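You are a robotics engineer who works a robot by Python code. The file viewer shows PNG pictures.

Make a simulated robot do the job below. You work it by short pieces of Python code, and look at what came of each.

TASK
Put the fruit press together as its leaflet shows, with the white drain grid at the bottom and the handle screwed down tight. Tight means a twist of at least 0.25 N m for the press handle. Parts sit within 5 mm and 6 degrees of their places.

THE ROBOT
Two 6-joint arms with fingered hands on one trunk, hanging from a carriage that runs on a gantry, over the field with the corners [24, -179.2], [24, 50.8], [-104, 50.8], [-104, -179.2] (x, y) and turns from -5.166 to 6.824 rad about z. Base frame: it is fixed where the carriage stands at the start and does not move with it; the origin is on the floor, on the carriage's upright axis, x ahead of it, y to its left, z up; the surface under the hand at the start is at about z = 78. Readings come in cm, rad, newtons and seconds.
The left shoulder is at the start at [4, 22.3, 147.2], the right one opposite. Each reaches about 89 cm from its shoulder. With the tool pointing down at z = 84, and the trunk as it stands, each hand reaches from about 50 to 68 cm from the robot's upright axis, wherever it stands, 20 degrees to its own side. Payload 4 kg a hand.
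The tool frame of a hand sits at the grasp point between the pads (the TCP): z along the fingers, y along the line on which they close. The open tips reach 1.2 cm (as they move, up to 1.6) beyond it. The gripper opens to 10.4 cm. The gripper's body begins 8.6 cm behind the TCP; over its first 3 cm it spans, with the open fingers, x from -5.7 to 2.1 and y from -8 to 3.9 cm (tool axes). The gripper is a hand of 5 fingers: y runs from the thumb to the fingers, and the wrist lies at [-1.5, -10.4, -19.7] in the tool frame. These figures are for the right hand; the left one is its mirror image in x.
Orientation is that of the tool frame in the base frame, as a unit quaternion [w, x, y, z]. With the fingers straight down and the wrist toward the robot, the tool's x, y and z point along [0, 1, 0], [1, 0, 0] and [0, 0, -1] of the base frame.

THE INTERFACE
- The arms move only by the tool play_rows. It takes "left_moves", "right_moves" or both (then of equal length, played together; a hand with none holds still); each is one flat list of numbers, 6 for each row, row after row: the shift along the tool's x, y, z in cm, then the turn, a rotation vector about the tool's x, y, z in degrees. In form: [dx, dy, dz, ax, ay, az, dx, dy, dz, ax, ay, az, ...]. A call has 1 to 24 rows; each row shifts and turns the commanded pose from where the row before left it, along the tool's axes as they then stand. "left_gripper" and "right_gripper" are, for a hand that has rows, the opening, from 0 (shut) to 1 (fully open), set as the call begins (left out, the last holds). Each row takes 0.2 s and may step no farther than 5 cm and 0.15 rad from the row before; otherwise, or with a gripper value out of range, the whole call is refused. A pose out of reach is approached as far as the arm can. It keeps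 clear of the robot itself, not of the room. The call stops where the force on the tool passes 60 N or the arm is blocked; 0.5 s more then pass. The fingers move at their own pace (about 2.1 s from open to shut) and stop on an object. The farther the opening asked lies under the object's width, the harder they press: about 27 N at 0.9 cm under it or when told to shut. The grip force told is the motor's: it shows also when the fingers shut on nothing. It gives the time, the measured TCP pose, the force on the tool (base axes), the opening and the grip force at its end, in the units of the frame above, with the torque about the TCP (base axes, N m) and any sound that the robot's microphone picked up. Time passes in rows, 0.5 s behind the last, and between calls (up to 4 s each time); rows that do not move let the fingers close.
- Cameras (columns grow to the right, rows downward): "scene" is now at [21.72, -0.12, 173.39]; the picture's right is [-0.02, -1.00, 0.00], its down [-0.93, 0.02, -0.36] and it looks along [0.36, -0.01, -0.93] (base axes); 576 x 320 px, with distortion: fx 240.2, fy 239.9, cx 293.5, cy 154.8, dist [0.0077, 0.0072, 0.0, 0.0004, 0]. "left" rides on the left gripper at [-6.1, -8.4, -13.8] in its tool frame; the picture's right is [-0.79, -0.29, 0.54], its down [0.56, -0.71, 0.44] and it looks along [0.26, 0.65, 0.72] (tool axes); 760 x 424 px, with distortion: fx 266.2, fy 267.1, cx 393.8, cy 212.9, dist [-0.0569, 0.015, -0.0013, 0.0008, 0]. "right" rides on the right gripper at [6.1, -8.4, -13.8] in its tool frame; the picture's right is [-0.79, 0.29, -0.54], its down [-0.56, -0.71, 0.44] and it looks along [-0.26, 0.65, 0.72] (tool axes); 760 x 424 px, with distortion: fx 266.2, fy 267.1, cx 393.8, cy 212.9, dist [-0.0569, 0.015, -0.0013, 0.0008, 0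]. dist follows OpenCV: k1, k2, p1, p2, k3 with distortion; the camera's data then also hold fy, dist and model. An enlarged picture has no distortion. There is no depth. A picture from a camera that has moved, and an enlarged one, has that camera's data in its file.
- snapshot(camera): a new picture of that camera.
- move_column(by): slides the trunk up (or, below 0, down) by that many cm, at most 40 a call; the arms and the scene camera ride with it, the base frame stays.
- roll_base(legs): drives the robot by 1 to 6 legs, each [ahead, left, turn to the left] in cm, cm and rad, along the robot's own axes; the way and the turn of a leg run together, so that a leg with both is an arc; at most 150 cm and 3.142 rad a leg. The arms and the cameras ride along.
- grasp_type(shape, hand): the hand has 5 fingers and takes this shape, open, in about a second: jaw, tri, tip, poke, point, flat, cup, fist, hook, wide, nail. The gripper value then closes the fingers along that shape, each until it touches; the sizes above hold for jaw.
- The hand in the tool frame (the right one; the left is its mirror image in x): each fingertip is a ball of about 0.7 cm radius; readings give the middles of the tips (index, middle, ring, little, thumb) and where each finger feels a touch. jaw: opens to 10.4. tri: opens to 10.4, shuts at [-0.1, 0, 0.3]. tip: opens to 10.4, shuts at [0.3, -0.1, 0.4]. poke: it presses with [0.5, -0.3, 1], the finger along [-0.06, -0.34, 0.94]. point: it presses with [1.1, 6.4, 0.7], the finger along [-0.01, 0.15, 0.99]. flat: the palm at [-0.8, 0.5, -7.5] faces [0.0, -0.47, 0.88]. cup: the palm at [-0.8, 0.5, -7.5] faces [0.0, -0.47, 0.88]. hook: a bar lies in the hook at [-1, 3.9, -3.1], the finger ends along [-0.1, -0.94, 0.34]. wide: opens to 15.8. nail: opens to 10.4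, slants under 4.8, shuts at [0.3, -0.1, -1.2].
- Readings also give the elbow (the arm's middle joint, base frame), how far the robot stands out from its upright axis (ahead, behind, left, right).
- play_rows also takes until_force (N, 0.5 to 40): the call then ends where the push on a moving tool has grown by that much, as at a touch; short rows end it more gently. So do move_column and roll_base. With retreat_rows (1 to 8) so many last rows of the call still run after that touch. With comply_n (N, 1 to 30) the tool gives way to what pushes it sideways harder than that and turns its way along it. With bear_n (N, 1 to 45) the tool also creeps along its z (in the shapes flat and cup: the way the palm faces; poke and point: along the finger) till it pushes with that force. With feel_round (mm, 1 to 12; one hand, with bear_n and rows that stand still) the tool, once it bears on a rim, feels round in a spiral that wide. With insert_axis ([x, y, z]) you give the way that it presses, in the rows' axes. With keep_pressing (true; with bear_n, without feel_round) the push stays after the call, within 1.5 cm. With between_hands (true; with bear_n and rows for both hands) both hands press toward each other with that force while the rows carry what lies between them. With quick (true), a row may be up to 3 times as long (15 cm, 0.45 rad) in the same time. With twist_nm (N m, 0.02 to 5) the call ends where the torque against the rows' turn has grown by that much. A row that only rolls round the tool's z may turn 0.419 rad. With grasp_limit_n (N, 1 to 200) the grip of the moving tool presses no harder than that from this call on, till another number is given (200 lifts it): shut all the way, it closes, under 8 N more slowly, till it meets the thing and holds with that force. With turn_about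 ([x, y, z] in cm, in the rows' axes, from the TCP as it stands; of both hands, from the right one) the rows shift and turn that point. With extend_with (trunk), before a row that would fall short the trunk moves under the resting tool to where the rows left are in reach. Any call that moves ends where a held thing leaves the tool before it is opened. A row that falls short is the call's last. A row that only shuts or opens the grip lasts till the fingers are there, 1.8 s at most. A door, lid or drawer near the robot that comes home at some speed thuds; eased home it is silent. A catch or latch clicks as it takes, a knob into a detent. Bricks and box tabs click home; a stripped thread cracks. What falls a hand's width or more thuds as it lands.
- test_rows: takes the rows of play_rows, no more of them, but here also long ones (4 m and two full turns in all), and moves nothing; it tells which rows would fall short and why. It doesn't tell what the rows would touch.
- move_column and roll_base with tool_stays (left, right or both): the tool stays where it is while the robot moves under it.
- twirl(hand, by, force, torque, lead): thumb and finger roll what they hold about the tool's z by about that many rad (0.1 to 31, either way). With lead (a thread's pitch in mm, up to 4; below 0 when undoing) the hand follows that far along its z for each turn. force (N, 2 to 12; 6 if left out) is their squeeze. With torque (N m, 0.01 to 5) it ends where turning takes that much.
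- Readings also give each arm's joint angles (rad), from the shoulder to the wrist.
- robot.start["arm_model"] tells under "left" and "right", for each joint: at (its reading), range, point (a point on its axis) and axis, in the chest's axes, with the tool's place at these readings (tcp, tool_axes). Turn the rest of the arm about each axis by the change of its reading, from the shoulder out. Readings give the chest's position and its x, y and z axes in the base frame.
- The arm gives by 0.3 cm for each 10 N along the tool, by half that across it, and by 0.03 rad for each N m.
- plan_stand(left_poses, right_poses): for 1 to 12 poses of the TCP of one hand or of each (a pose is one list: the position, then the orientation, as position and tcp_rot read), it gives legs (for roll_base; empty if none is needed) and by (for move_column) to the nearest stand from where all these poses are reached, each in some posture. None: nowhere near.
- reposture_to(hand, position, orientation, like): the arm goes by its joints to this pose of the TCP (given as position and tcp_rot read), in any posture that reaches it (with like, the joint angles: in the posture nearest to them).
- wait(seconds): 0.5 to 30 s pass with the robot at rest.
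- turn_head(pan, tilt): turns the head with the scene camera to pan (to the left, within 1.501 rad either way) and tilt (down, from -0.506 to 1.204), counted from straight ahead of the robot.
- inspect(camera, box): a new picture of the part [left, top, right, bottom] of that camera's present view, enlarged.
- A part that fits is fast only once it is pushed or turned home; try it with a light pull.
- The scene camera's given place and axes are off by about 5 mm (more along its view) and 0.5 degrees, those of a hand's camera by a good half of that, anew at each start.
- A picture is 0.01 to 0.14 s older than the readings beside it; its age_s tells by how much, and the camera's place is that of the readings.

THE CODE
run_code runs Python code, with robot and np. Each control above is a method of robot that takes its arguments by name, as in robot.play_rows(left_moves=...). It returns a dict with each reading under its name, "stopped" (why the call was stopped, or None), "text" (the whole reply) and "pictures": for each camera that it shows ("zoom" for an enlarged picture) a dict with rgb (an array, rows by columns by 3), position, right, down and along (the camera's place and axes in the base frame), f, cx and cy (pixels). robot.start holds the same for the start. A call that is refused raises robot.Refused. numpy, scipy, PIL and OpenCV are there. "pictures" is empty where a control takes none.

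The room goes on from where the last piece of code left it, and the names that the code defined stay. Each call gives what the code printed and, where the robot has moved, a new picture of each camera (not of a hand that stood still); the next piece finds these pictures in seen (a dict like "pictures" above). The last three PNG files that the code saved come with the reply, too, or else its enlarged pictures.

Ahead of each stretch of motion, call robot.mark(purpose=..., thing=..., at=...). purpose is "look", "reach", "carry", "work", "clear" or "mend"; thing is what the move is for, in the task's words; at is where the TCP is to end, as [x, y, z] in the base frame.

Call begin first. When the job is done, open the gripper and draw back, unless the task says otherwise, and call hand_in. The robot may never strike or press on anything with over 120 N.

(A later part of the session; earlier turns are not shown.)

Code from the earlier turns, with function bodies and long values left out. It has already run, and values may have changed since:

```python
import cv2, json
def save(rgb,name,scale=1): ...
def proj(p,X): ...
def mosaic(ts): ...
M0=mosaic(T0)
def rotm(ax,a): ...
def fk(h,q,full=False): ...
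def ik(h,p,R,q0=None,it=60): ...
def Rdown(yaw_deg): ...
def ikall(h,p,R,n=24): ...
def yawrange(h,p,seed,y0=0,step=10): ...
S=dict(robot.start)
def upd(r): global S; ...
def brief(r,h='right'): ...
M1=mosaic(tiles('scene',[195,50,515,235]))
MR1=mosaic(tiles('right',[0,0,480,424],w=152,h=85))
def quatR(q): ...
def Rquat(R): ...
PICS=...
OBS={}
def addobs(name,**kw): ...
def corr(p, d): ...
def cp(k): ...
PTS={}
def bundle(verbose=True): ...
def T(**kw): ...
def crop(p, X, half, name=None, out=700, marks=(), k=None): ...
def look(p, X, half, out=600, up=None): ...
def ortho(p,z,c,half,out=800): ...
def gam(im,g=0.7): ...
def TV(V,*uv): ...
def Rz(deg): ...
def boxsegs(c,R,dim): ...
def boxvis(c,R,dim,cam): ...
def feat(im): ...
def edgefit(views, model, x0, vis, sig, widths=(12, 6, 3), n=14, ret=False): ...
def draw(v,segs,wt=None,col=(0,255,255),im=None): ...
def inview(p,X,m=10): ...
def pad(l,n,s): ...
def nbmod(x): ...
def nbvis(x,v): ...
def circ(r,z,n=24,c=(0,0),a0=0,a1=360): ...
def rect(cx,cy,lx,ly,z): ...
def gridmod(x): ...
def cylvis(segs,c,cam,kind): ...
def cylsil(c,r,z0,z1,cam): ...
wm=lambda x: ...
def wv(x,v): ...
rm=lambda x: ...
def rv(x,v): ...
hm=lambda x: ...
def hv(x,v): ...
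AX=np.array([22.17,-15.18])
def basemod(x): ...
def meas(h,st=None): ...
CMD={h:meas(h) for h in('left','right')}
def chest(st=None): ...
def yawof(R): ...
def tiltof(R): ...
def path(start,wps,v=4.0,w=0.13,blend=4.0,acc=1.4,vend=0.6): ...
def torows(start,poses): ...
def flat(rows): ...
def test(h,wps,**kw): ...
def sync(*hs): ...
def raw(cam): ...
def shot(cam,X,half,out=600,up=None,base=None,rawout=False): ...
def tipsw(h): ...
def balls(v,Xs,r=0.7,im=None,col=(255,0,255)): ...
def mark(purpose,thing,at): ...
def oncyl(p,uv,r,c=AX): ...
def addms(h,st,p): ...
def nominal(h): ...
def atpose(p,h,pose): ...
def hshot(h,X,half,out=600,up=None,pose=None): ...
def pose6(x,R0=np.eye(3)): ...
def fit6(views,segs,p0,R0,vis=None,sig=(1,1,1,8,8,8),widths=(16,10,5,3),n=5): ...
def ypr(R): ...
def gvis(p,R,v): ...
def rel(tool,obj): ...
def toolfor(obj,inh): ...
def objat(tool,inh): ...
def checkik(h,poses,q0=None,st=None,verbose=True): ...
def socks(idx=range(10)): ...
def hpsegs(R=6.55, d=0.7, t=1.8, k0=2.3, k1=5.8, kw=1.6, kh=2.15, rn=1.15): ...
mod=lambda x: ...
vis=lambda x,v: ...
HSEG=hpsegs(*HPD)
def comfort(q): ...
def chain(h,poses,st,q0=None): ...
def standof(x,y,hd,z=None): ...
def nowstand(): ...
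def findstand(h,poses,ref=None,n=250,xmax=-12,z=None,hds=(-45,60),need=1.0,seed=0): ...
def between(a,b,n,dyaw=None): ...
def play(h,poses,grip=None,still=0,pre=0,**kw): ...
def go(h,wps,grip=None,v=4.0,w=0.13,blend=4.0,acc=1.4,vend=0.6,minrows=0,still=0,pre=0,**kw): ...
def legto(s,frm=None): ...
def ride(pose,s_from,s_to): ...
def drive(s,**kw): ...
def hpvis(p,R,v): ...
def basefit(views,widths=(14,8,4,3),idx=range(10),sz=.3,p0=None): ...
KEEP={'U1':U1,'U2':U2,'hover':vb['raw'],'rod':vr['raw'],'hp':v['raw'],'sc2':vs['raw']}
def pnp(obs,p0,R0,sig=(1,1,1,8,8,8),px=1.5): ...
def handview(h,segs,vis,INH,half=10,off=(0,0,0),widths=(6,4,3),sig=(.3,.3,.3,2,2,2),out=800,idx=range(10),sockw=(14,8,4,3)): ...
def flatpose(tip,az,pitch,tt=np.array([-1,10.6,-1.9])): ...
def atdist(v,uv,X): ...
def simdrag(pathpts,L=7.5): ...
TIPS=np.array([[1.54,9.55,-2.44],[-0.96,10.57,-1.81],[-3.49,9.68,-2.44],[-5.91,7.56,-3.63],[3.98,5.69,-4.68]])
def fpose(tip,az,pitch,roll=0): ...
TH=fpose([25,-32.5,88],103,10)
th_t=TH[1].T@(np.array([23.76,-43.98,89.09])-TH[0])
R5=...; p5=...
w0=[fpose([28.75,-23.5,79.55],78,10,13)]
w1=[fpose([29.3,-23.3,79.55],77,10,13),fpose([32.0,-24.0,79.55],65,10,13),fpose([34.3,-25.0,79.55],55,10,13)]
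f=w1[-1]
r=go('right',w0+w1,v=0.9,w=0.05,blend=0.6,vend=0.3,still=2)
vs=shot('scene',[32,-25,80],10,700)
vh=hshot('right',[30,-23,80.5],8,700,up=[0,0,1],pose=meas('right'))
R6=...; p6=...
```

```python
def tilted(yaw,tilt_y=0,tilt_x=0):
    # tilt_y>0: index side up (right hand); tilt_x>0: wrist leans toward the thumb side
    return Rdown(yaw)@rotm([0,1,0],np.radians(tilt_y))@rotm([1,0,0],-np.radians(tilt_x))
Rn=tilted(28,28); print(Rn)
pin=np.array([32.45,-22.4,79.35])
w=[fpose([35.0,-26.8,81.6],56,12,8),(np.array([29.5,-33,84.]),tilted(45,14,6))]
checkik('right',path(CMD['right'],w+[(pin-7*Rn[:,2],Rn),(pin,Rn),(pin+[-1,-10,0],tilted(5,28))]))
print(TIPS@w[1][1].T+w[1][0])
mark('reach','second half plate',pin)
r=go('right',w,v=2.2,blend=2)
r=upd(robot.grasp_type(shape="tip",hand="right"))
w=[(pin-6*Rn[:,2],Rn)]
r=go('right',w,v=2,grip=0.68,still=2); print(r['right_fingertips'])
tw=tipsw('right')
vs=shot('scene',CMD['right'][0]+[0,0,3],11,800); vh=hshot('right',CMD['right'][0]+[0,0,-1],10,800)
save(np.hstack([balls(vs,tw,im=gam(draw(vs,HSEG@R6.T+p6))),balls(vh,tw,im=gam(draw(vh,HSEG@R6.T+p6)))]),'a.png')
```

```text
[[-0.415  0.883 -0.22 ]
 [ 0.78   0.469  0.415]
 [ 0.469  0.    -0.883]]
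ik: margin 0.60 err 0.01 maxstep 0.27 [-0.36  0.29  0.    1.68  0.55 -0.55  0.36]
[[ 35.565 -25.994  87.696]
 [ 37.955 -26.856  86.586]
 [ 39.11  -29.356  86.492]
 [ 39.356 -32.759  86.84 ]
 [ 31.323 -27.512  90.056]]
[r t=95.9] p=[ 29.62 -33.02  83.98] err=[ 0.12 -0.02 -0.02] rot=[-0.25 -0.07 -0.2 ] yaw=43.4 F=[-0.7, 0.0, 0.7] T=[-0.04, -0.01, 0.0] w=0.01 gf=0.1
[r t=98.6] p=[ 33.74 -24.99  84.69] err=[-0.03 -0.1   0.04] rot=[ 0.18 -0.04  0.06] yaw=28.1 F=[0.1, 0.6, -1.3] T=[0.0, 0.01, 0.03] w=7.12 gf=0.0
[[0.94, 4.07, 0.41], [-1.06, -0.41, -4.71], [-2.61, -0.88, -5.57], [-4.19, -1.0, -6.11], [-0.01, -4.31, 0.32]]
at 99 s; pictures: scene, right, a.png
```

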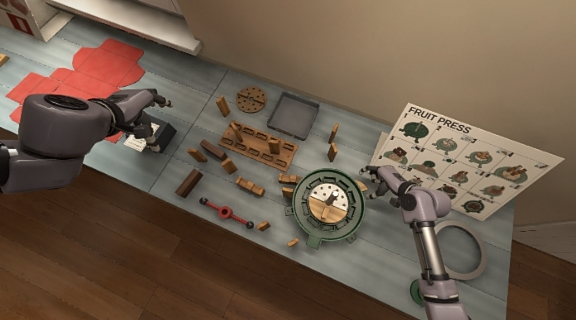

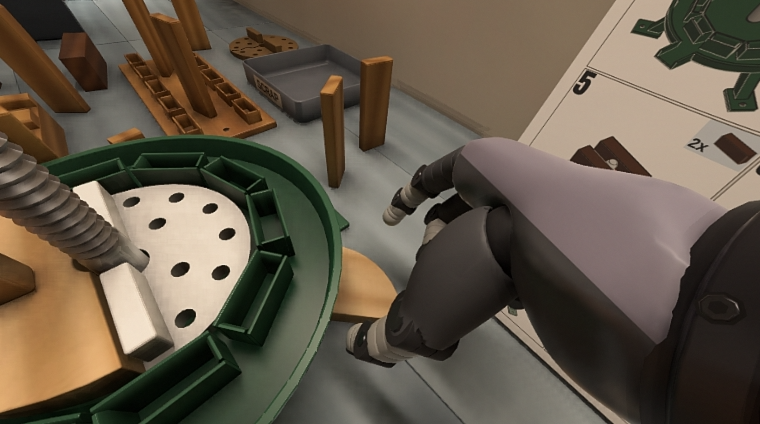

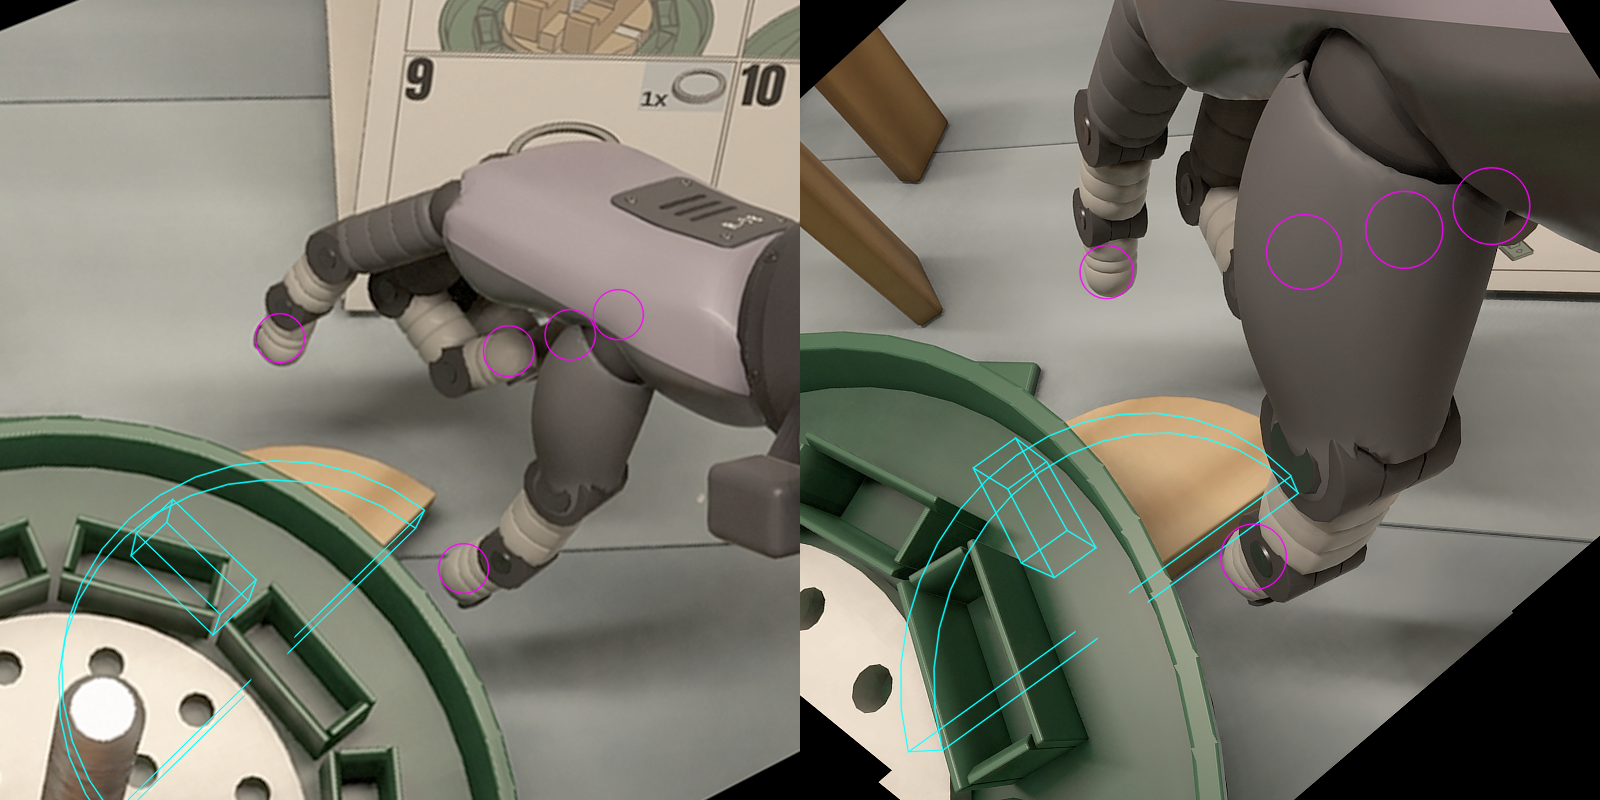

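```python
def expvis(p,R,v):
    w=np.zeros(len(HSEG)); w[[0,1,2,3,4,16]]=1; return w
p7,R7=pnp([(vs,[(.68,-6.54,1.7),(.68,-6.54,0)],[(436,496),(428,513)])],p6,R6,sig=(1,1,.03,.01,.01,2))
p7,R7=fit6([vs,vh],HSEG,p7,R7,expvis,sig=(.5,.5,.03,.01,.01,3),widths=(8,5,3)); print(p7,ypr(R7))
V=[vs,vh]; p,R=CMD['right']
for n,a,b in [('index PIP',(330,258),(1083,130)),('index DIP',(283,302),(1082,215)),('mid PIP',(388,295),(1187,187)),('mid DIP',(450,378),(1232,295)),('thumb IP',(497,556),(1264,555)),('thumb MCP',(570,497),(1300,470)),('thumb base top',(580,328),(1300,65)),('thumb nail',(472,604),(1262,603))]:
    X,e=TV(V,a,b); print(n,(R.T@(X-p)).round(2),e)
print('index MCP (flat)',TH[1].T@(np.array([24.5,-42.8,91.0])-TH[0]))
Rn=tilted(28,28); pin=p7+R7@[3.15,-2.85,0]; pin[2]=79.35; print(pin)
W_=np.array(S['right_fingertips'])@Rn.T+pin; print(((W_-p7)@R7)[[0,4]],np.linalg.norm(W_[[0,4],:2]-AX,axis=1))
```

```text
pnp res [ 0.5 -0.6 -0.6  0.6]
[ 28.805 -22.721  78.294] [40.61 -0.    0.  ]
index PIP [ 1.91  4.15 -3.94] [0.04, 0.04]
index DIP [ 1.63  4.42 -1.26] [0.04, 0.04]
mid PIP [-0.13  2.92 -3.23] [0.14, 0.14]
mid DIP [-0.17 -0.09 -3.23] [0.01, 0.01]
thumb IP [ 0.54 -4.89 -1.59] [0.01, 0.01]
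thumb MCP [ 1.58 -5.24 -5.97] [0.04, 0.04]
thumb base top [ 1.65 -2.18 -9.63] [0.06, 0.06]
thumb nail [-0.05 -5.26  0.79] [0.03, 0.03]
index MCP (flat) [ 1.844  2.059 -7.73 ]
[ 33.052 -22.835  79.35 ]
[[ 7.345 -2.74   1.136]
 [-1.025 -1.771  0.769]] [14.809 11.849]
at 99 s; pictures: none, as the robot has not moved
```

```python
Rn=tilted(24.5,30); pin=p7+R7@[3.3,-2.65,0]; pin[2]=79.35
W_=np.array(S['right_fingertips'])@Rn.T+pin; print(((W_-p7)@R7)[[0,4]],np.linalg.norm(W_[[0,4],:2]-AX,axis=1))
mark('reach','second half plate',pin)
r=go('right',[(pin-3*Rn[:,2],Rn),(pin,Rn)],v=1.2,vend=0.3,until_force=3)
if not r['stopped']:
    r=play('right',[],grip=0.0,still=1,grasp_limit_n=14); print(r['right_fingertips'])
tw=tipsw('right')
vs=shot('scene',CMD['right'][0]+[0,0,3],9,700); vh=hshot('right',CMD['right'][0]+[0,0,0],8,700)
save(np.hstack([balls(vs,tw,im=gam(draw(vs,HSEG@R7.T+p7))),balls(vh,tw,im=gam(draw(vh,HSEG@R7.T+p7)))]),'a.png')
```

```text
[[ 7.493 -2.8    1.171]
 [-0.799 -1.309  0.774]] [14.935 11.373]
[r t=101.3] p=[ 33.14 -22.56  79.29] err=[ 0.1   0.03 -0.06] rot=[-0.23 -0.29  0.38] yaw=24.9 F=[0.7, 0.1, 0.6] T=[0.0, 0.05, -0.02] w=7.12 gf=0.0
[r t=102.8] p=[ 33.11 -22.61  79.29] err=[ 0.02 -0.04 -0.03] rot=[-0.27 -0.18  0.2 ] yaw=24.9 F=[-1.4, -0.1, 2.1] T=[-0.06, 0.07, -0.05] w=4.97 gf=13.8 right_touch: [[0.9, 2.38, 0.38], -, -, -, [-0.02, -3.17, 0.46]]
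[[0.81, 2.73, 0.39], [-0.97, -0.46, -4.99], [-2.56, -0.73, -5.68], [-4.22, -0.96, -6.29], [-0.03, -3.65, 0.32]]
at 103 s; pictures: scene, right, a.png
```

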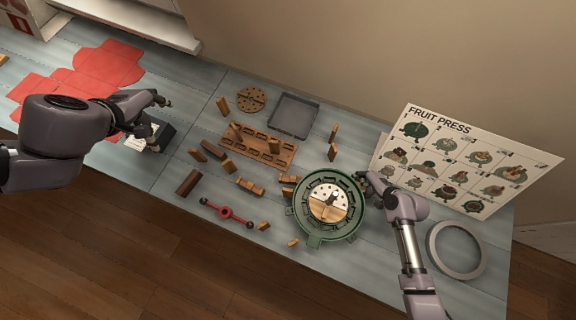

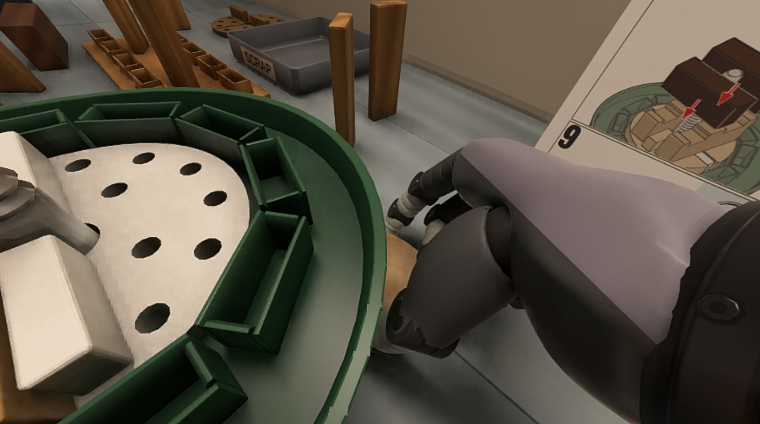

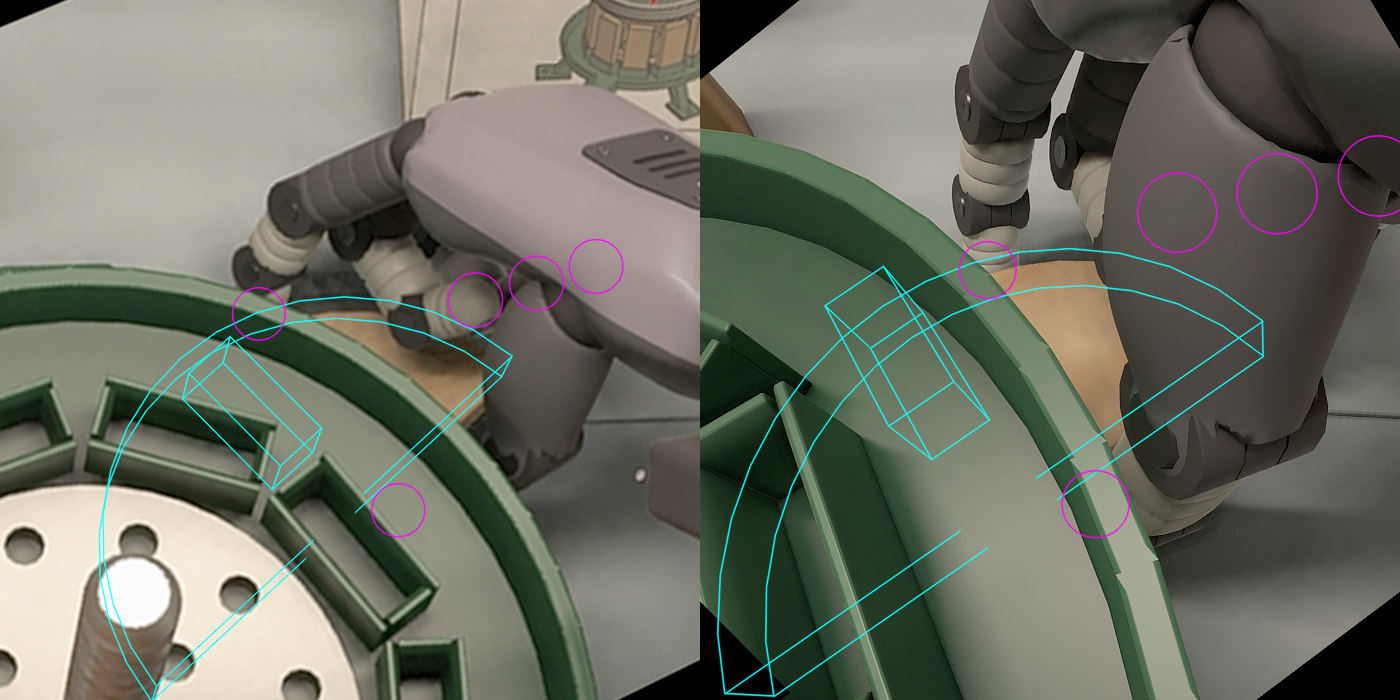

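```python
p0,R0=CMD['right']
w=[(p0+[-0.3,-5,0.05],Rz(-3)@R0),(p0+[-1.5,-14,0.05],Rz(-27)@R0)]
mark('work','second half plate',w[-1][0])
r=go('right',w,v=1.4,w=0.06,blend=4,vend=0.3); print(r['right_fingertips'])
o=objat(CMD['right'],rel((p0,R0),(p7+[-.35,-.15,0],R7)))
vs=shot('scene',o[0]+[2,0,1],9,700); vh=hshot('right',o[0]+[2,0,1],9,700)
save(np.hstack([gam(draw(vs,HSEG@o[1].T+o[0])),gam(draw(vh,HSEG@o[1].T+o[0]))]),'a.png')
```

```text
[r t=105.7] p=[ 31.46 -36.53  79.38] err=[-0.14  0.06  0.03] rot=[ 0.26  0.34 -0.24] yaw=-2.5 F=[0.1, -0.2, -0.8] T=[0.03, 0.02, -0.01] w=4.78 gf=13.6 right_touch: [[0.82, 2.39, 0.44], -, -, -, [0.07, -3.04, 0.37]]
[[0.81, 2.73, 0.39], [-1.05, -0.19, -5.79], [-2.71, -0.38, -6.51], [-4.28, -0.63, -7.06], [-0.12, -3.49, 0.29]]
at 106 s; pictures: scene, right, a.png
```

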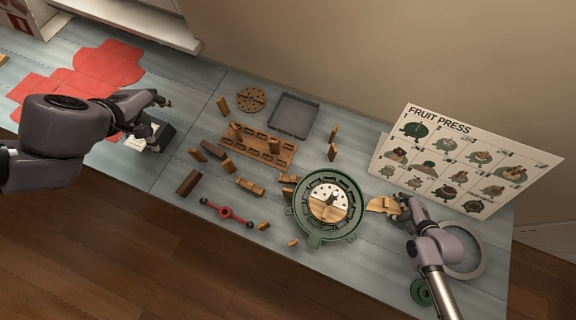

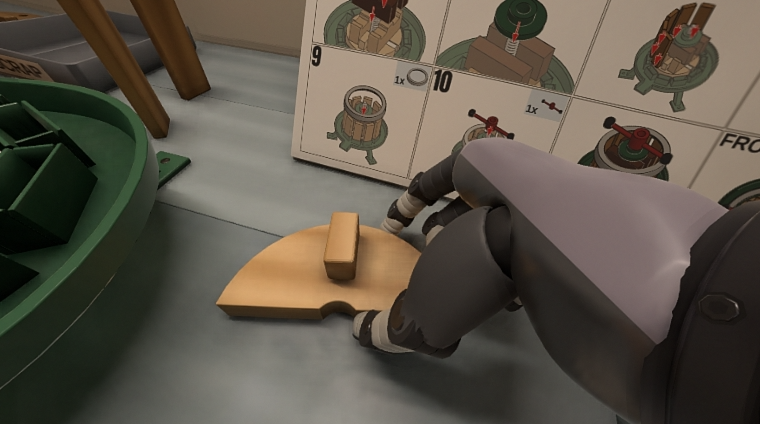

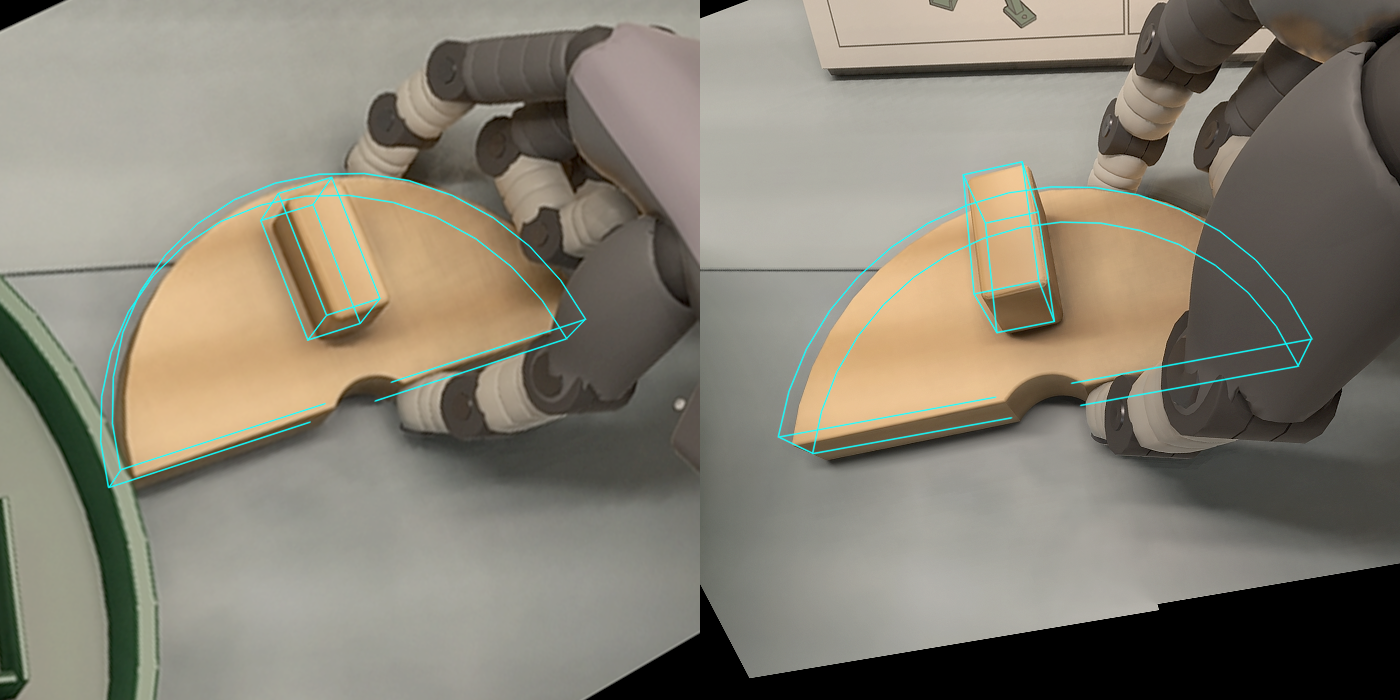

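```python
p8,R8=fit6([vs,vh],HSEG,o[0]+[-.15,-.35,0],o[1],hpvis,sig=(.5,.5,.05,.01,.01,3),widths=(8,5,3)); print(p8,ypr(R8))
hd=ypr(R8)[0]; k2=p8+R8@[4.0,0,0]; k2[2]=81.45; Rk=Rdown(hd+90); print(k2)
p0,R0=CMD['right']
w=[(p0-4.5*R0[:,2],R0),(np.array([31.5,-36.5,87.5]),tilted(45,10)),(k2+[0,0,7.5],Rk)]
checkik('right',path(CMD['right'],w+[(k2,Rk)]))
mark('reach','second half plate',k2)
r=go('right',w,grip=0.68,pre=3,w=0.14,acc=2,blend=3,grasp_limit_n=200)
r=upd(robot.grasp_type(shape="tri",hand="right"))
v=hshot('right',p8+[2,0,1],8,600)
hp,hR=fit6([v],HSEG,p8,R8,hpvis,sig=(.5,.5,.05,.01,.01,2),widths=(12,8,4,3)); print(hp,ypr(hR))
save(gam(draw(v,HSEG@hR.T+hp,hpvis(hp,hR,v))),'a.png')
```

```text
[ 27.211 -35.025  78.331] [14.6   0.17 -0.12]
[ 31.082 -34.017  81.45 ]
ik: margin 0.53 err 0.00 maxstep 0.15 [-0.05  0.44  0.    1.57  1.09 -1.44 -1.47]
[r t=111.2] p=[ 31.08 -33.95  88.79] err=[-0.    0.07 -0.16] rot=[ 0.23  0.03 -0.01] yaw=104.6 F=[0.2, -0.2, 0.0] T=[-0.01, -0.01, 0.0] w=7.19 gf=0.1
[ 27.65  -34.965  78.255] [14.15  0.17 -0.12]
at 116 s; pictures: scene, right, a.png
```

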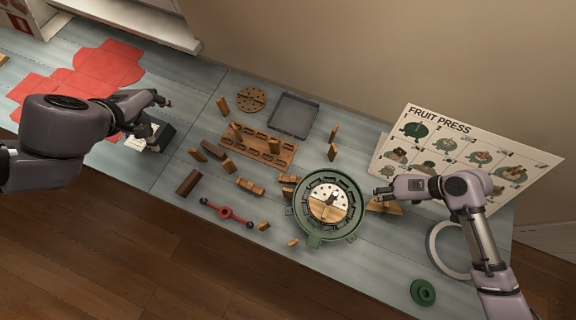

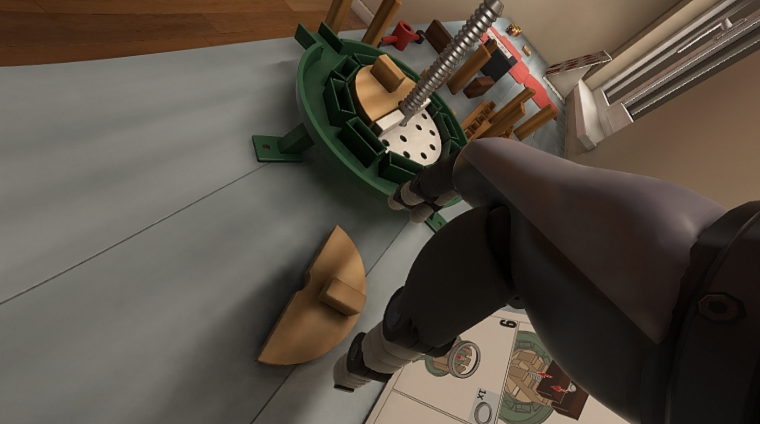

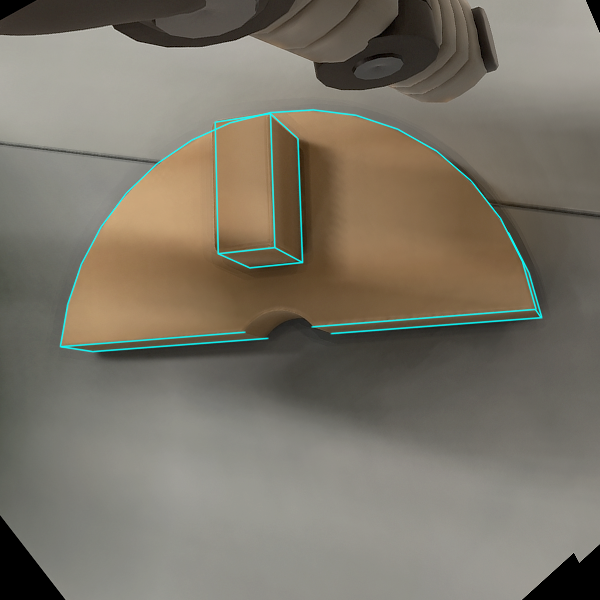

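```python
k2=hp+hR@[4.0,0,0]; k2[2]=81.45; Rk=Rdown(ypr(hR)[0]+90)
r=go('right',[(k2,Rk)],grip=0.29,v=2,minrows=9)
r=play('right',[],grip=0.0,still=1)
p0,R0=CMD['right']; INH=(np.array([3.95,-0.15,3.15]),rel((p0,R0),(hp,Rz(ypr(hR)[0]-2)))[1])
AXH=np.array([22.45,-15.25])
th=toolfor((np.r_[AXH+[0.9,0],87.6],Rz(0)),INH)
w=[(p0+[0,0,10.5],R0),(th[0]+[1.8,-4,1.5],th[1]),th]
mark('carry','second half plate',th[0]+[-.8,0,-2.5])
r=go('right',w,v=3,blend=5)
v,(hp,hR)=handview('right',HSEG,hpvis,INH,off=(1,0,0),widths=(10,6,4,3))
sp,sR=basefit([v],idx=[1,2,3,4,5,6,7],p0=np.r_[AXH,0]); print('plate',hp,ypr(hR),'base',sp,ypr(sR))
save(gam(draw(v,np.vstack([HSEG@hR.T+hp,socks()@sR.T+sp]))),'a.png')
```

```text
[r t=120.6] p=[ 31.64 -34.17  81.49] err=[ 0.11 -0.18  0.04] rot=[ 0.24 -0.09 -0.26] yaw=103.9 F=[0.9, -0.1, -0.9] T=[-0.02, -0.02, -0.02] w=2.75 gf=0.0
[r t=122.1] p=[ 31.62 -34.18  81.44] err=[ 0.04 -0.1  -0.03] rot=[ 0.11  0.07 -0.13] yaw=103.9 F=[0.5, -1.0, -1.0] T=[0.01, 0.03, 0.0] w=1.03 gf=26.7 right_touch: [[0.7, 0.89, 0.38], [-0.99, 0.84, 0.32], -, -, [-0.13, -0.71, 0.14]]
[r t=125.0] p=[ 27.07 -14.93  90.71] err=[-0.22  0.05 -0.04] rot=[-0.29  0.16  0.25] yaw=92.1 F=[0.3, 0.7, -0.9] T=[0.0, 0.0, 0.03] w=1.02 gf=26.7 right_touch: [[0.7, 0.88, 0.41], [-0.97, 0.85, 0.32], -, -, [-0.11, -0.73, 0.26]]
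plate [ 23.406 -15.256  87.165] [-0.67 -3.86 -0.59] base [ 22.587 -15.328  -0.187] [-0.15 -0.   -0.  ]
at 125 s; pictures: scene, right, a.png
```

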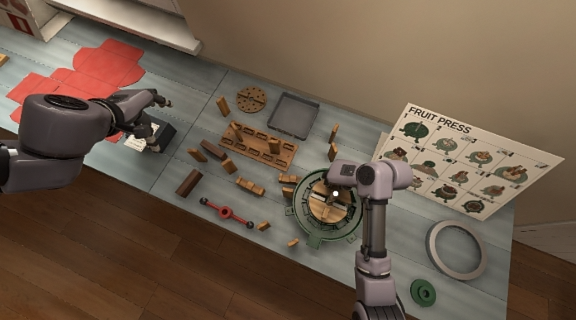

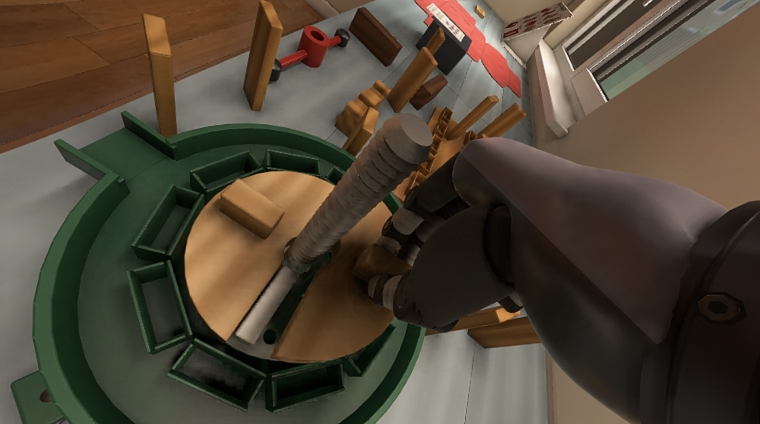

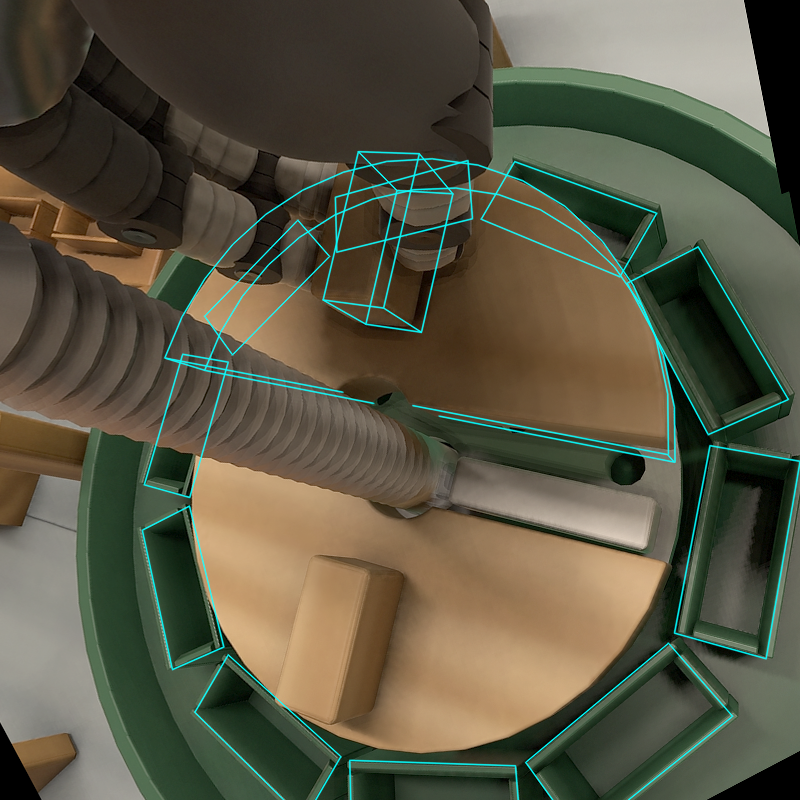

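```python
o=objat(CMD['right'],INH)
hp,hR=pnp([(v,[(.68,-6.54,1.7),(.68,-6.54,0),(.68,-.9,1.7),(2.39,-.74,1.7)],[(667,437),(672,459),(400,392),(420,331)])],o[0],o[1],sig=(.3,.3,.3,3,3,3))
hp,hR=fit6([v],HSEG,hp,hR,hpvis,widths=(4,3,3),sig=(.2,.2,.2,2,2,2)); print(hp,ypr(hR))
q1,Q1=fit6([v],HSEG,np.r_[sp[:2],85.0],Rz(180),hpvis,widths=(10,6,3),sig=(.3,.3,.3,.01,.01,2)); print('first plate',q1,ypr(Q1))
save(gam(draw(v,np.vstack([HSEG@hR.T+hp,HSEG@Q1.T+q1])),.55),'a.png')
```

```text
pnp res [-0.5 -0.2  0.   0.4  5.1  2.3 -1.2 -6.8]
[ 23.382 -15.171  87.38 ] [ 0.12  2.98 -0.  ]
first plate [ 22.565 -15.474  85.252] [-179.82   -0.     -0.  ]
at 125 s; pictures: a.png
```

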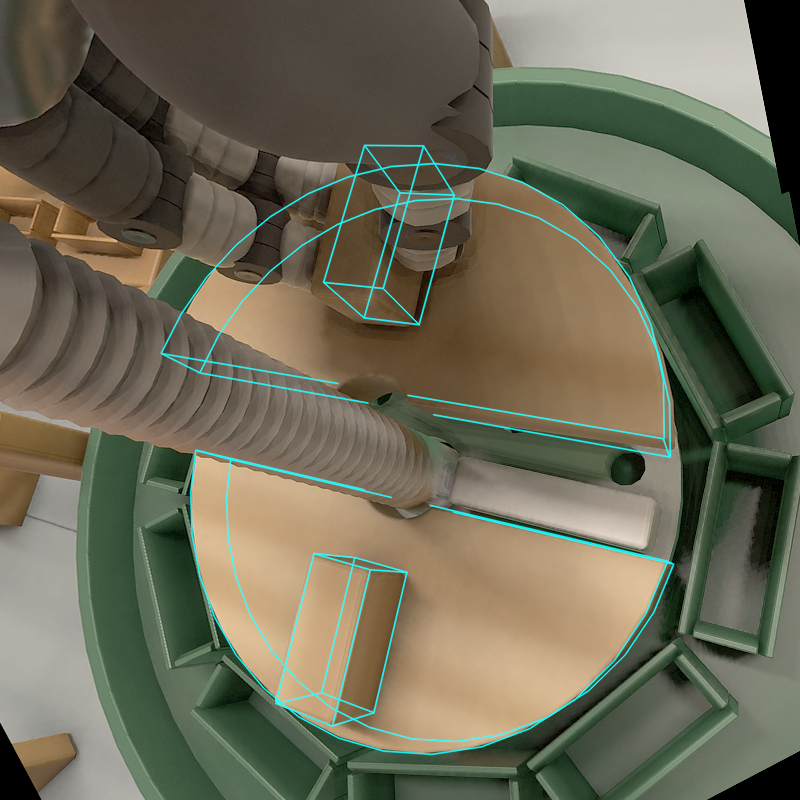

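```python
KEEP['hov3']=v['raw']
INH=rel(CMD['right'],(np.array([23.39,-15.2,87.4]),Rz(0)))
c=np.array([22.72,-15.38]); t1=toolfor((np.r_[c,86.95],Rz(-0.2)),INH); t2=toolfor((np.r_[c,84.55],Rz(-0.2)),INH)
r=go('right',[t1,t2],v=0.6,blend=0.4,vend=0.3,until_force=3)
o=objat(meas('right'),INH); print(o[0])
v=hshot('right',np.r_[c,86.5],9,700); vs=shot('scene',np.r_[AX,86.5],9,700)
save(np.hstack([gam(v['rgb'],.6),gam(vs['rgb'],.7)]),'a.png')
```

```text
[r t=126.9] p=[ 26.5  -15.1   88.48] err=[-0.01  0.05  0.6 ] rot=[-0.03  0.08 -0.13] yaw=91.6 F=[-0.7, -0.6, 2.0] T=[0.04, 0.02, -0.01] w=1.0 gf=27.1 STOP: stopped in row 6 (right hand): the force on the tool changed by as much as was asked; the commanded pose now lies on the row's line, as far along as the tool got right_touch: [[0.71, 0.96, 0.41], [-1.03, 0.86, 0.22], -, -, [-0.02, -0.7, 0.24]] stopped in row 6 (right hand): the force on the tool changed by as much as was asked; the commanded pose now lies on the row's line, as far along as the tool got
[ 22.704 -15.322  85.154]
at 127 s; pictures: scene, right, a.png
```

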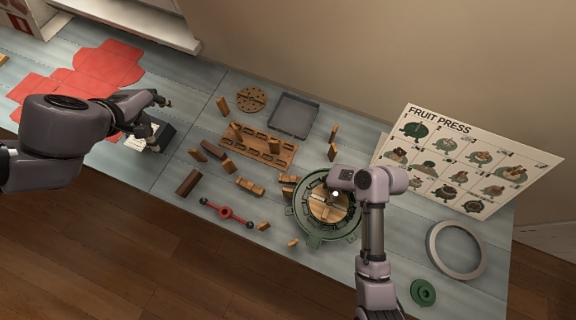

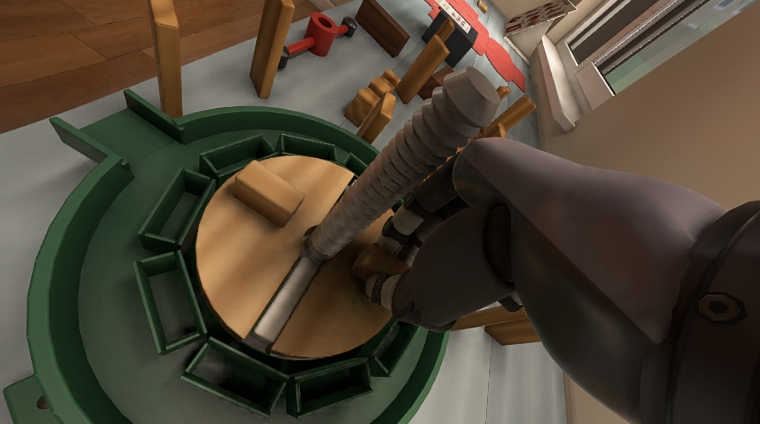

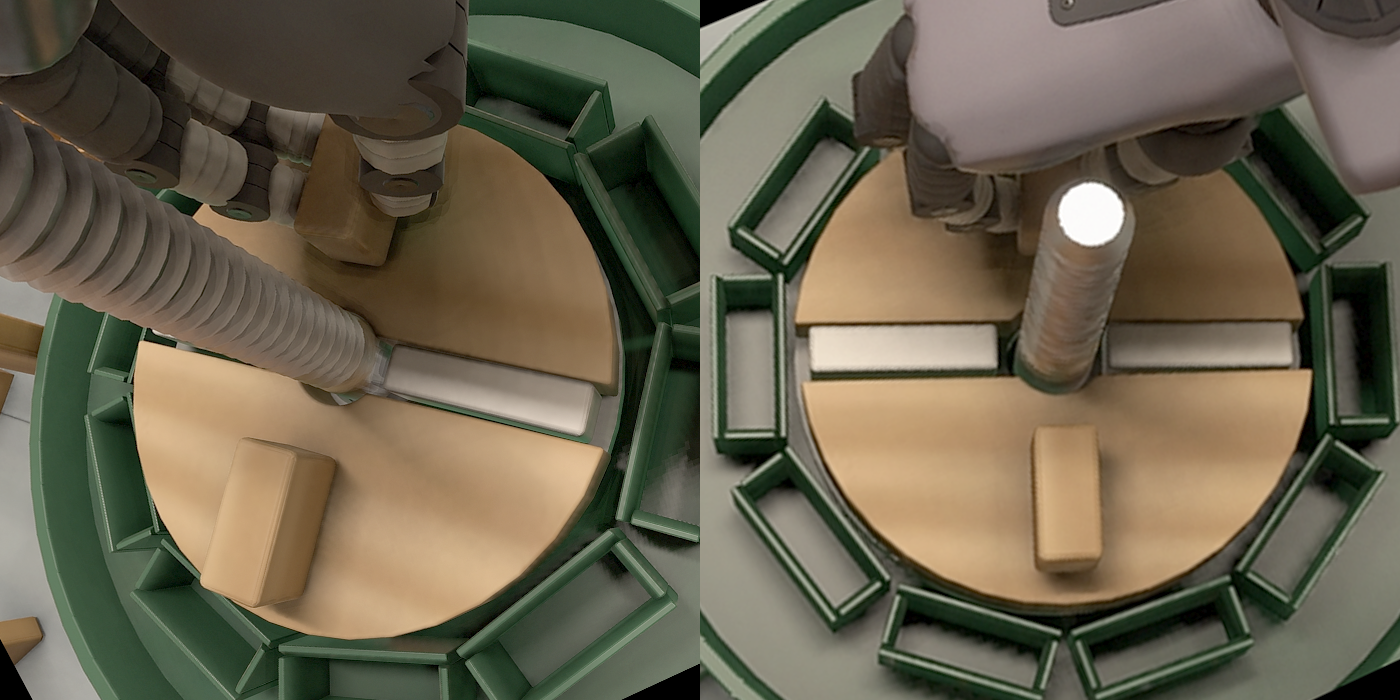

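```python
LT=PTS['leafTL']; lu=PTS['leafTR']-LT; lu/=np.linalg.norm(lu); lv=PTS['leafBL']-LT; lv-=lu*(lv@lu); lv/=np.linalg.norm(lv)
def leaf(p,u0,v0,w,h,s=80):
    yy,xx=np.mgrid[:int(h*s),:int(w*s)]; X=LT+(u0+xx/s)[...,None]*lu+(v0+yy/s)[...,None]*lv
    uv=proj(p,X).astype(np.float32); return cv2.remap(p['rgb'],uv[...,0],uv[...,1],cv2.INTER_CUBIC)
L4=leaf(cp('MR0'),31,4,10.5,8.5,90); L5=leaf(cp('MR0'),0.8,12.3,10.5,8.5,90)
save(gam(np.hstack([L4,L5]),.8),'a.png')
pz=shot('scene',LT+36*lu+25*lv,6,700); pz2=shot('scene',LT+26*lu+16.5*lv,6,700)
save(gam(np.hstack([leaf(pz,31,20.8,10.5,8.5,70),leaf(pz2,21,12.3,10.5,8.5,70)]),.8),'b.png')
```

```text
at 127 s; pictures: a.png, b.png
```

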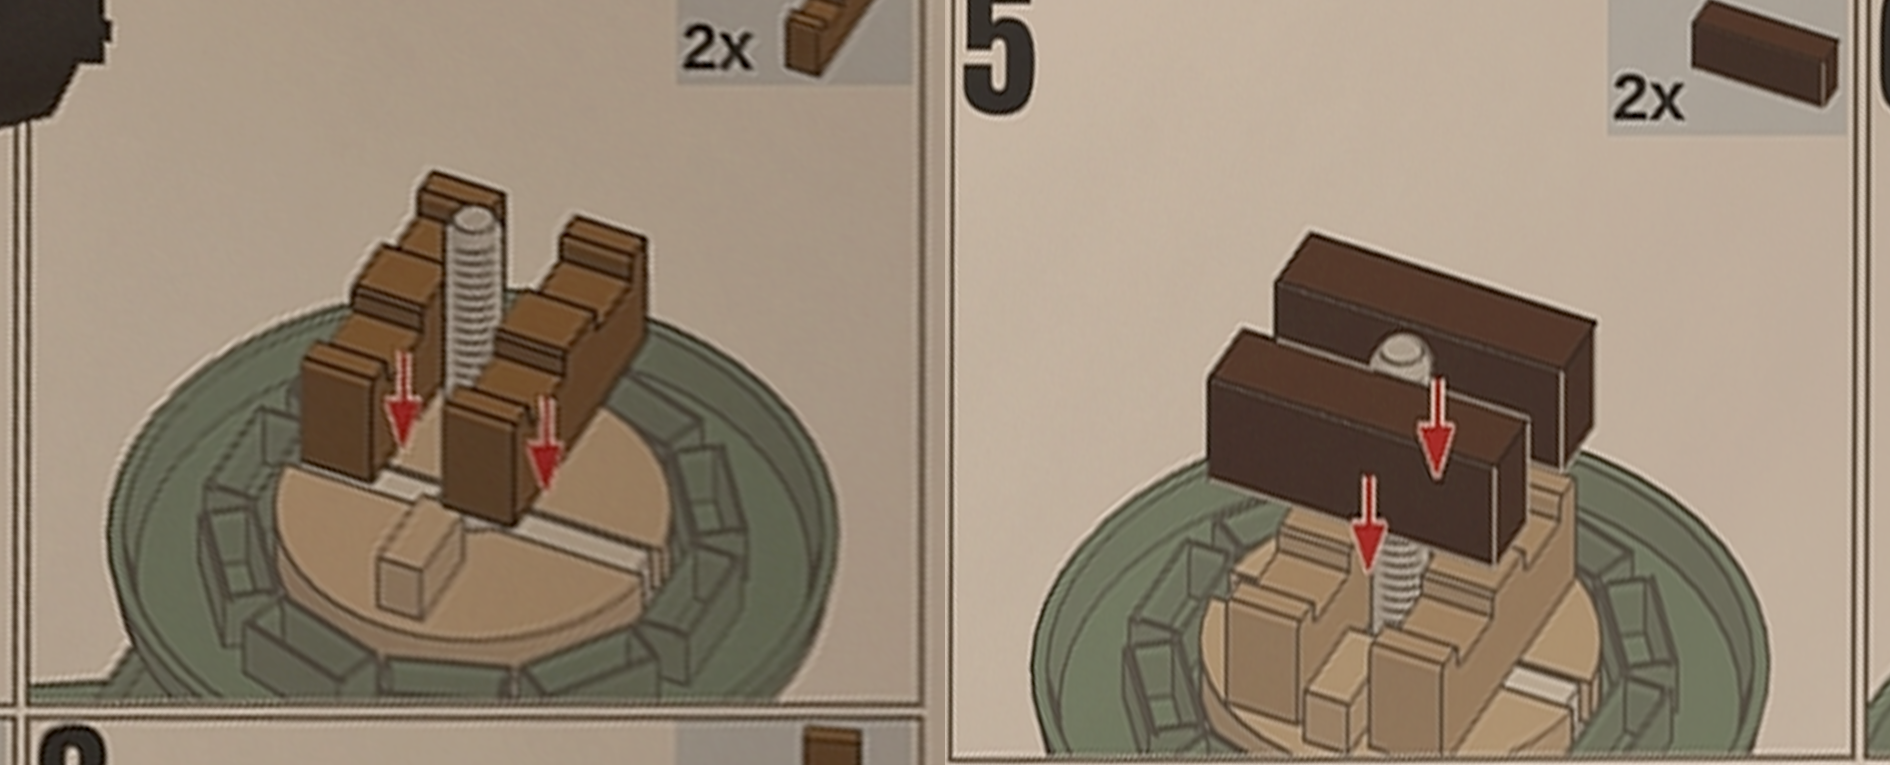

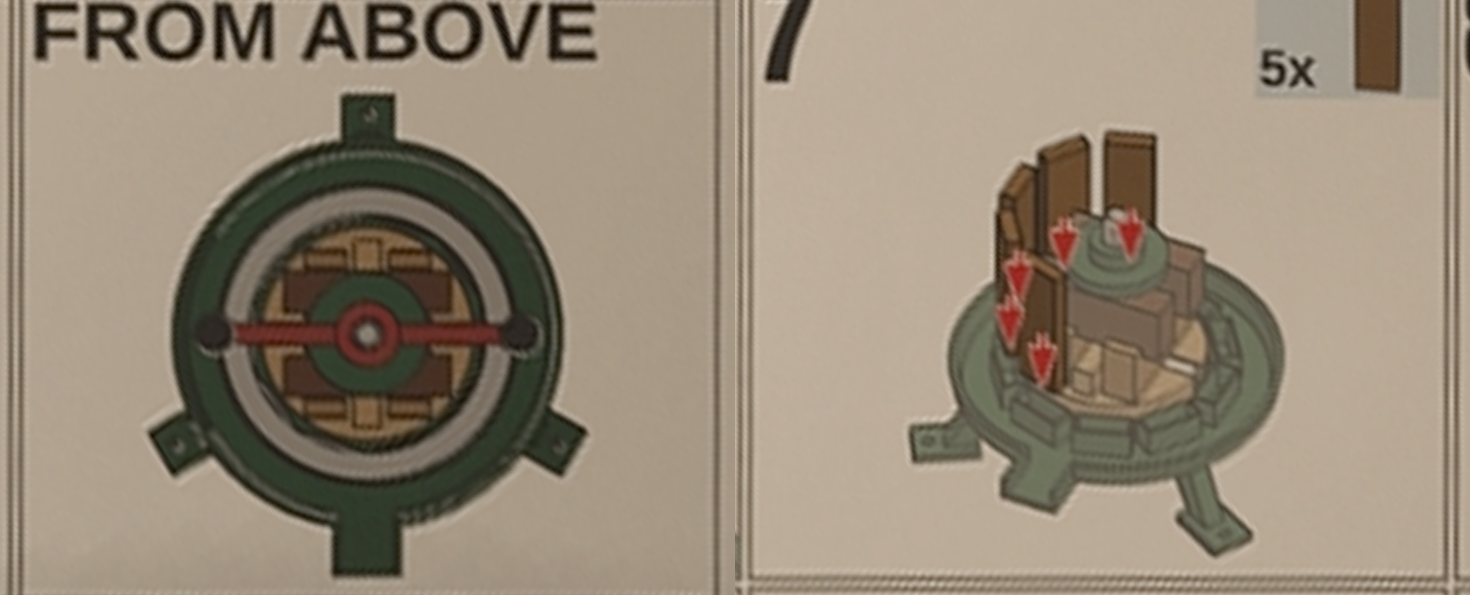

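```python
KEEP['sc3']=shot('scene',np.r_[AX,86],11,600)['raw']
SC=np.array([[7.97*np.cos(a),7.97*np.sin(a),86.05] for a in np.radians(18+36*np.arange(10))])
def addsock(name,p,cam,idx,p0):
    if name not in PICS: PICS[name]=(p,cam,1)
    v=look(cp(name),np.r_[p0,86],11,700); v['mask']=cv2.erode((v['rgb'].sum(2)>0).astype(np.uint8),np.ones((15,15),np.uint8))>0
    sp,sR=basefit([v],idx=idx,sz=.3 if cam!='scene' else .05,p0=np.r_[p0,0],widths=(10,6,4,3)); print(name,sp,ypr(sR)[0])
    for i in idx: OBS.setdefault(f's{i}',{})[name]=proj(cp(name),SC[i]@sR.T+sp)
    return gam(draw(v,socks(idx)@sR.T+sp),.6)
ims=[addsock('M0',M0,'scene',range(10),AX),addsock('M1',M1,'scene',range(10),AX),addsock('MR1',MR1,'right',range(10),AX),addsock('sc2',KEEP['sc2'],'scene',range(10),AX),
 addsock('sc3',KEEP['sc3'],'scene',[1,2,3,4,5,6,7],AX),addsock('hover',KEEP['hover'],'right',[2,3,4,5,6,7],AX+[.15,-.1]),addsock('hov2',KEEP['hov2'],'right',[0,1,2,3,8,9],AX+[.25,0]),addsock('hov3',KEEP['hov3'],'right',[3,4,5,6,7,8],AX+[.4,-.15])]
save(np.hstack([cv2.resize(i,(470,470),interpolation=cv2.INTER_AREA) for i in ims[4:]]),'a.png')
OLD={k:v.copy() for k,v in PTS.items()}
SD=bundle()
for n in ('rodtop','seam','seam2','boltF','hubtop','rackL','rackR','wg0','leafBL'): print(n,PTS[n],PTS[n]-OLD[n],SD[n])
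print(np.mean([PTS[f's{i}'] for i in range(10)],0),np.mean([np.linalg.norm(PTS[f's{i}']-PTS[f's{i+5}'])/2 for i in range(5)]))
```

```text
M0 [ 22.154 -15.125  -0.043] 0.43
M1 [ 22.214 -15.238  -0.077] 0.22
MR1 [ 22.333 -15.087  -0.417] -0.15
sc2 [ 22.246 -15.339  -0.15 ] 0.08
sc3 [ 22.298 -15.347  -0.084] 0.07
hover [ 22.307 -15.409  -0.066] -0.3
hov2 [ 22.501 -14.984  -0.094] 0.22
hov3 [ 22.781 -15.294  -0.133] -0.01
cost 85.12442890459997 n 252
scene [0.034 0.034 0.783] [ 0.093 -0.126 -0.42 ] sd [0.161 0.146 0.19 ] [0.09  0.108 0.087]
right [ 0.056 -0.059  0.29 ] [ 0.074  0.228 -0.23 ] sd [0.108 0.103 0.144] [0.108 0.112 0.1  ]
left [-0.233 -0.075  0.413] [ 0.095 -0.26   0.08 ] sd [0.153 0.147 0.178] [0.131 0.14  0.113]
M0 [ 0.011  0.007 -0.004] [-0.004 -0.004 -0.008] rms 0.7 []
M1 [ 0.007 -0.006 -0.008] [0.003 0.018 0.001] rms 0.6 []
MR0 [0.04 0.02 0.04] [-0.016  0.049 -0.035] rms 0.3 []
MR1 [ 0.054 -0.03  -0.014] [ 0.061  0.057 -0.   ] rms 0.5 []
ML0 [-0.013  0.043 -0.037] [-0.075  0.002  0.058] rms 0.5 []
ML1 [-0.016 -0.052  0.053] [ 0.092 -0.05  -0.043] rms 0.3 []
sc2 [-0.017 -0.003  0.011] [ 0.003 -0.014  0.002] rms 0.4 []
sc3 [-0.001  0.003  0.005] [-0.002 -0.001  0.002] rms 0.5 []
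hover [-0.072 -0.021  0.06 ] [ 0.088 -0.08  -0.067] rms 0.6 []
hov2 [0.009 0.059 0.008] [-0.087  0.035  0.027] rms 0.3 []
hov3 [-0.024 -0.035 -0.082] [-0.032 -0.019  0.033] rms 0.3 []
rodtop [ 22.497 -15.109  99.708] [ 0.329  0.068 -0.056] [0.055 0.051 0.207]
seam [47.854 46.646 78.265] [ 0.282 -0.054  0.031] [0.133 0.148 0.274]
seam2 [32.328 46.696 78.375] [ 0.266 -0.09   0.127] [0.313 0.278 0.787]
boltF [ 36.244 -15.096  78.69 ] [0.35  0.061 0.06 ] [0.076 0.08  0.282]
hubtop [ 6.368 16.217 82.249] [ 0.368 -0.012 -0.083] [0.082 0.088 0.263]
rackL [34.454 30.809 79.105] [ 0.329 -0.021 -0.025] [0.12  0.109 0.298]
rackR [34.429  4.816 79.209] [0.325 0.028 0.018] [0.072 0.073 0.216]
wg0 [ 20.203 -38.318  79.111] [ 0.418  0.028 -0.159] [0.08  0.104 0.322]
leafBL [ 40.527 -24.994  78.456] [0.346 0.095 0.054] [0.079 0.07  0.238]
[ 22.575 -15.135  85.977] 7.925243435315457
at 127 s; pictures: a.png
```

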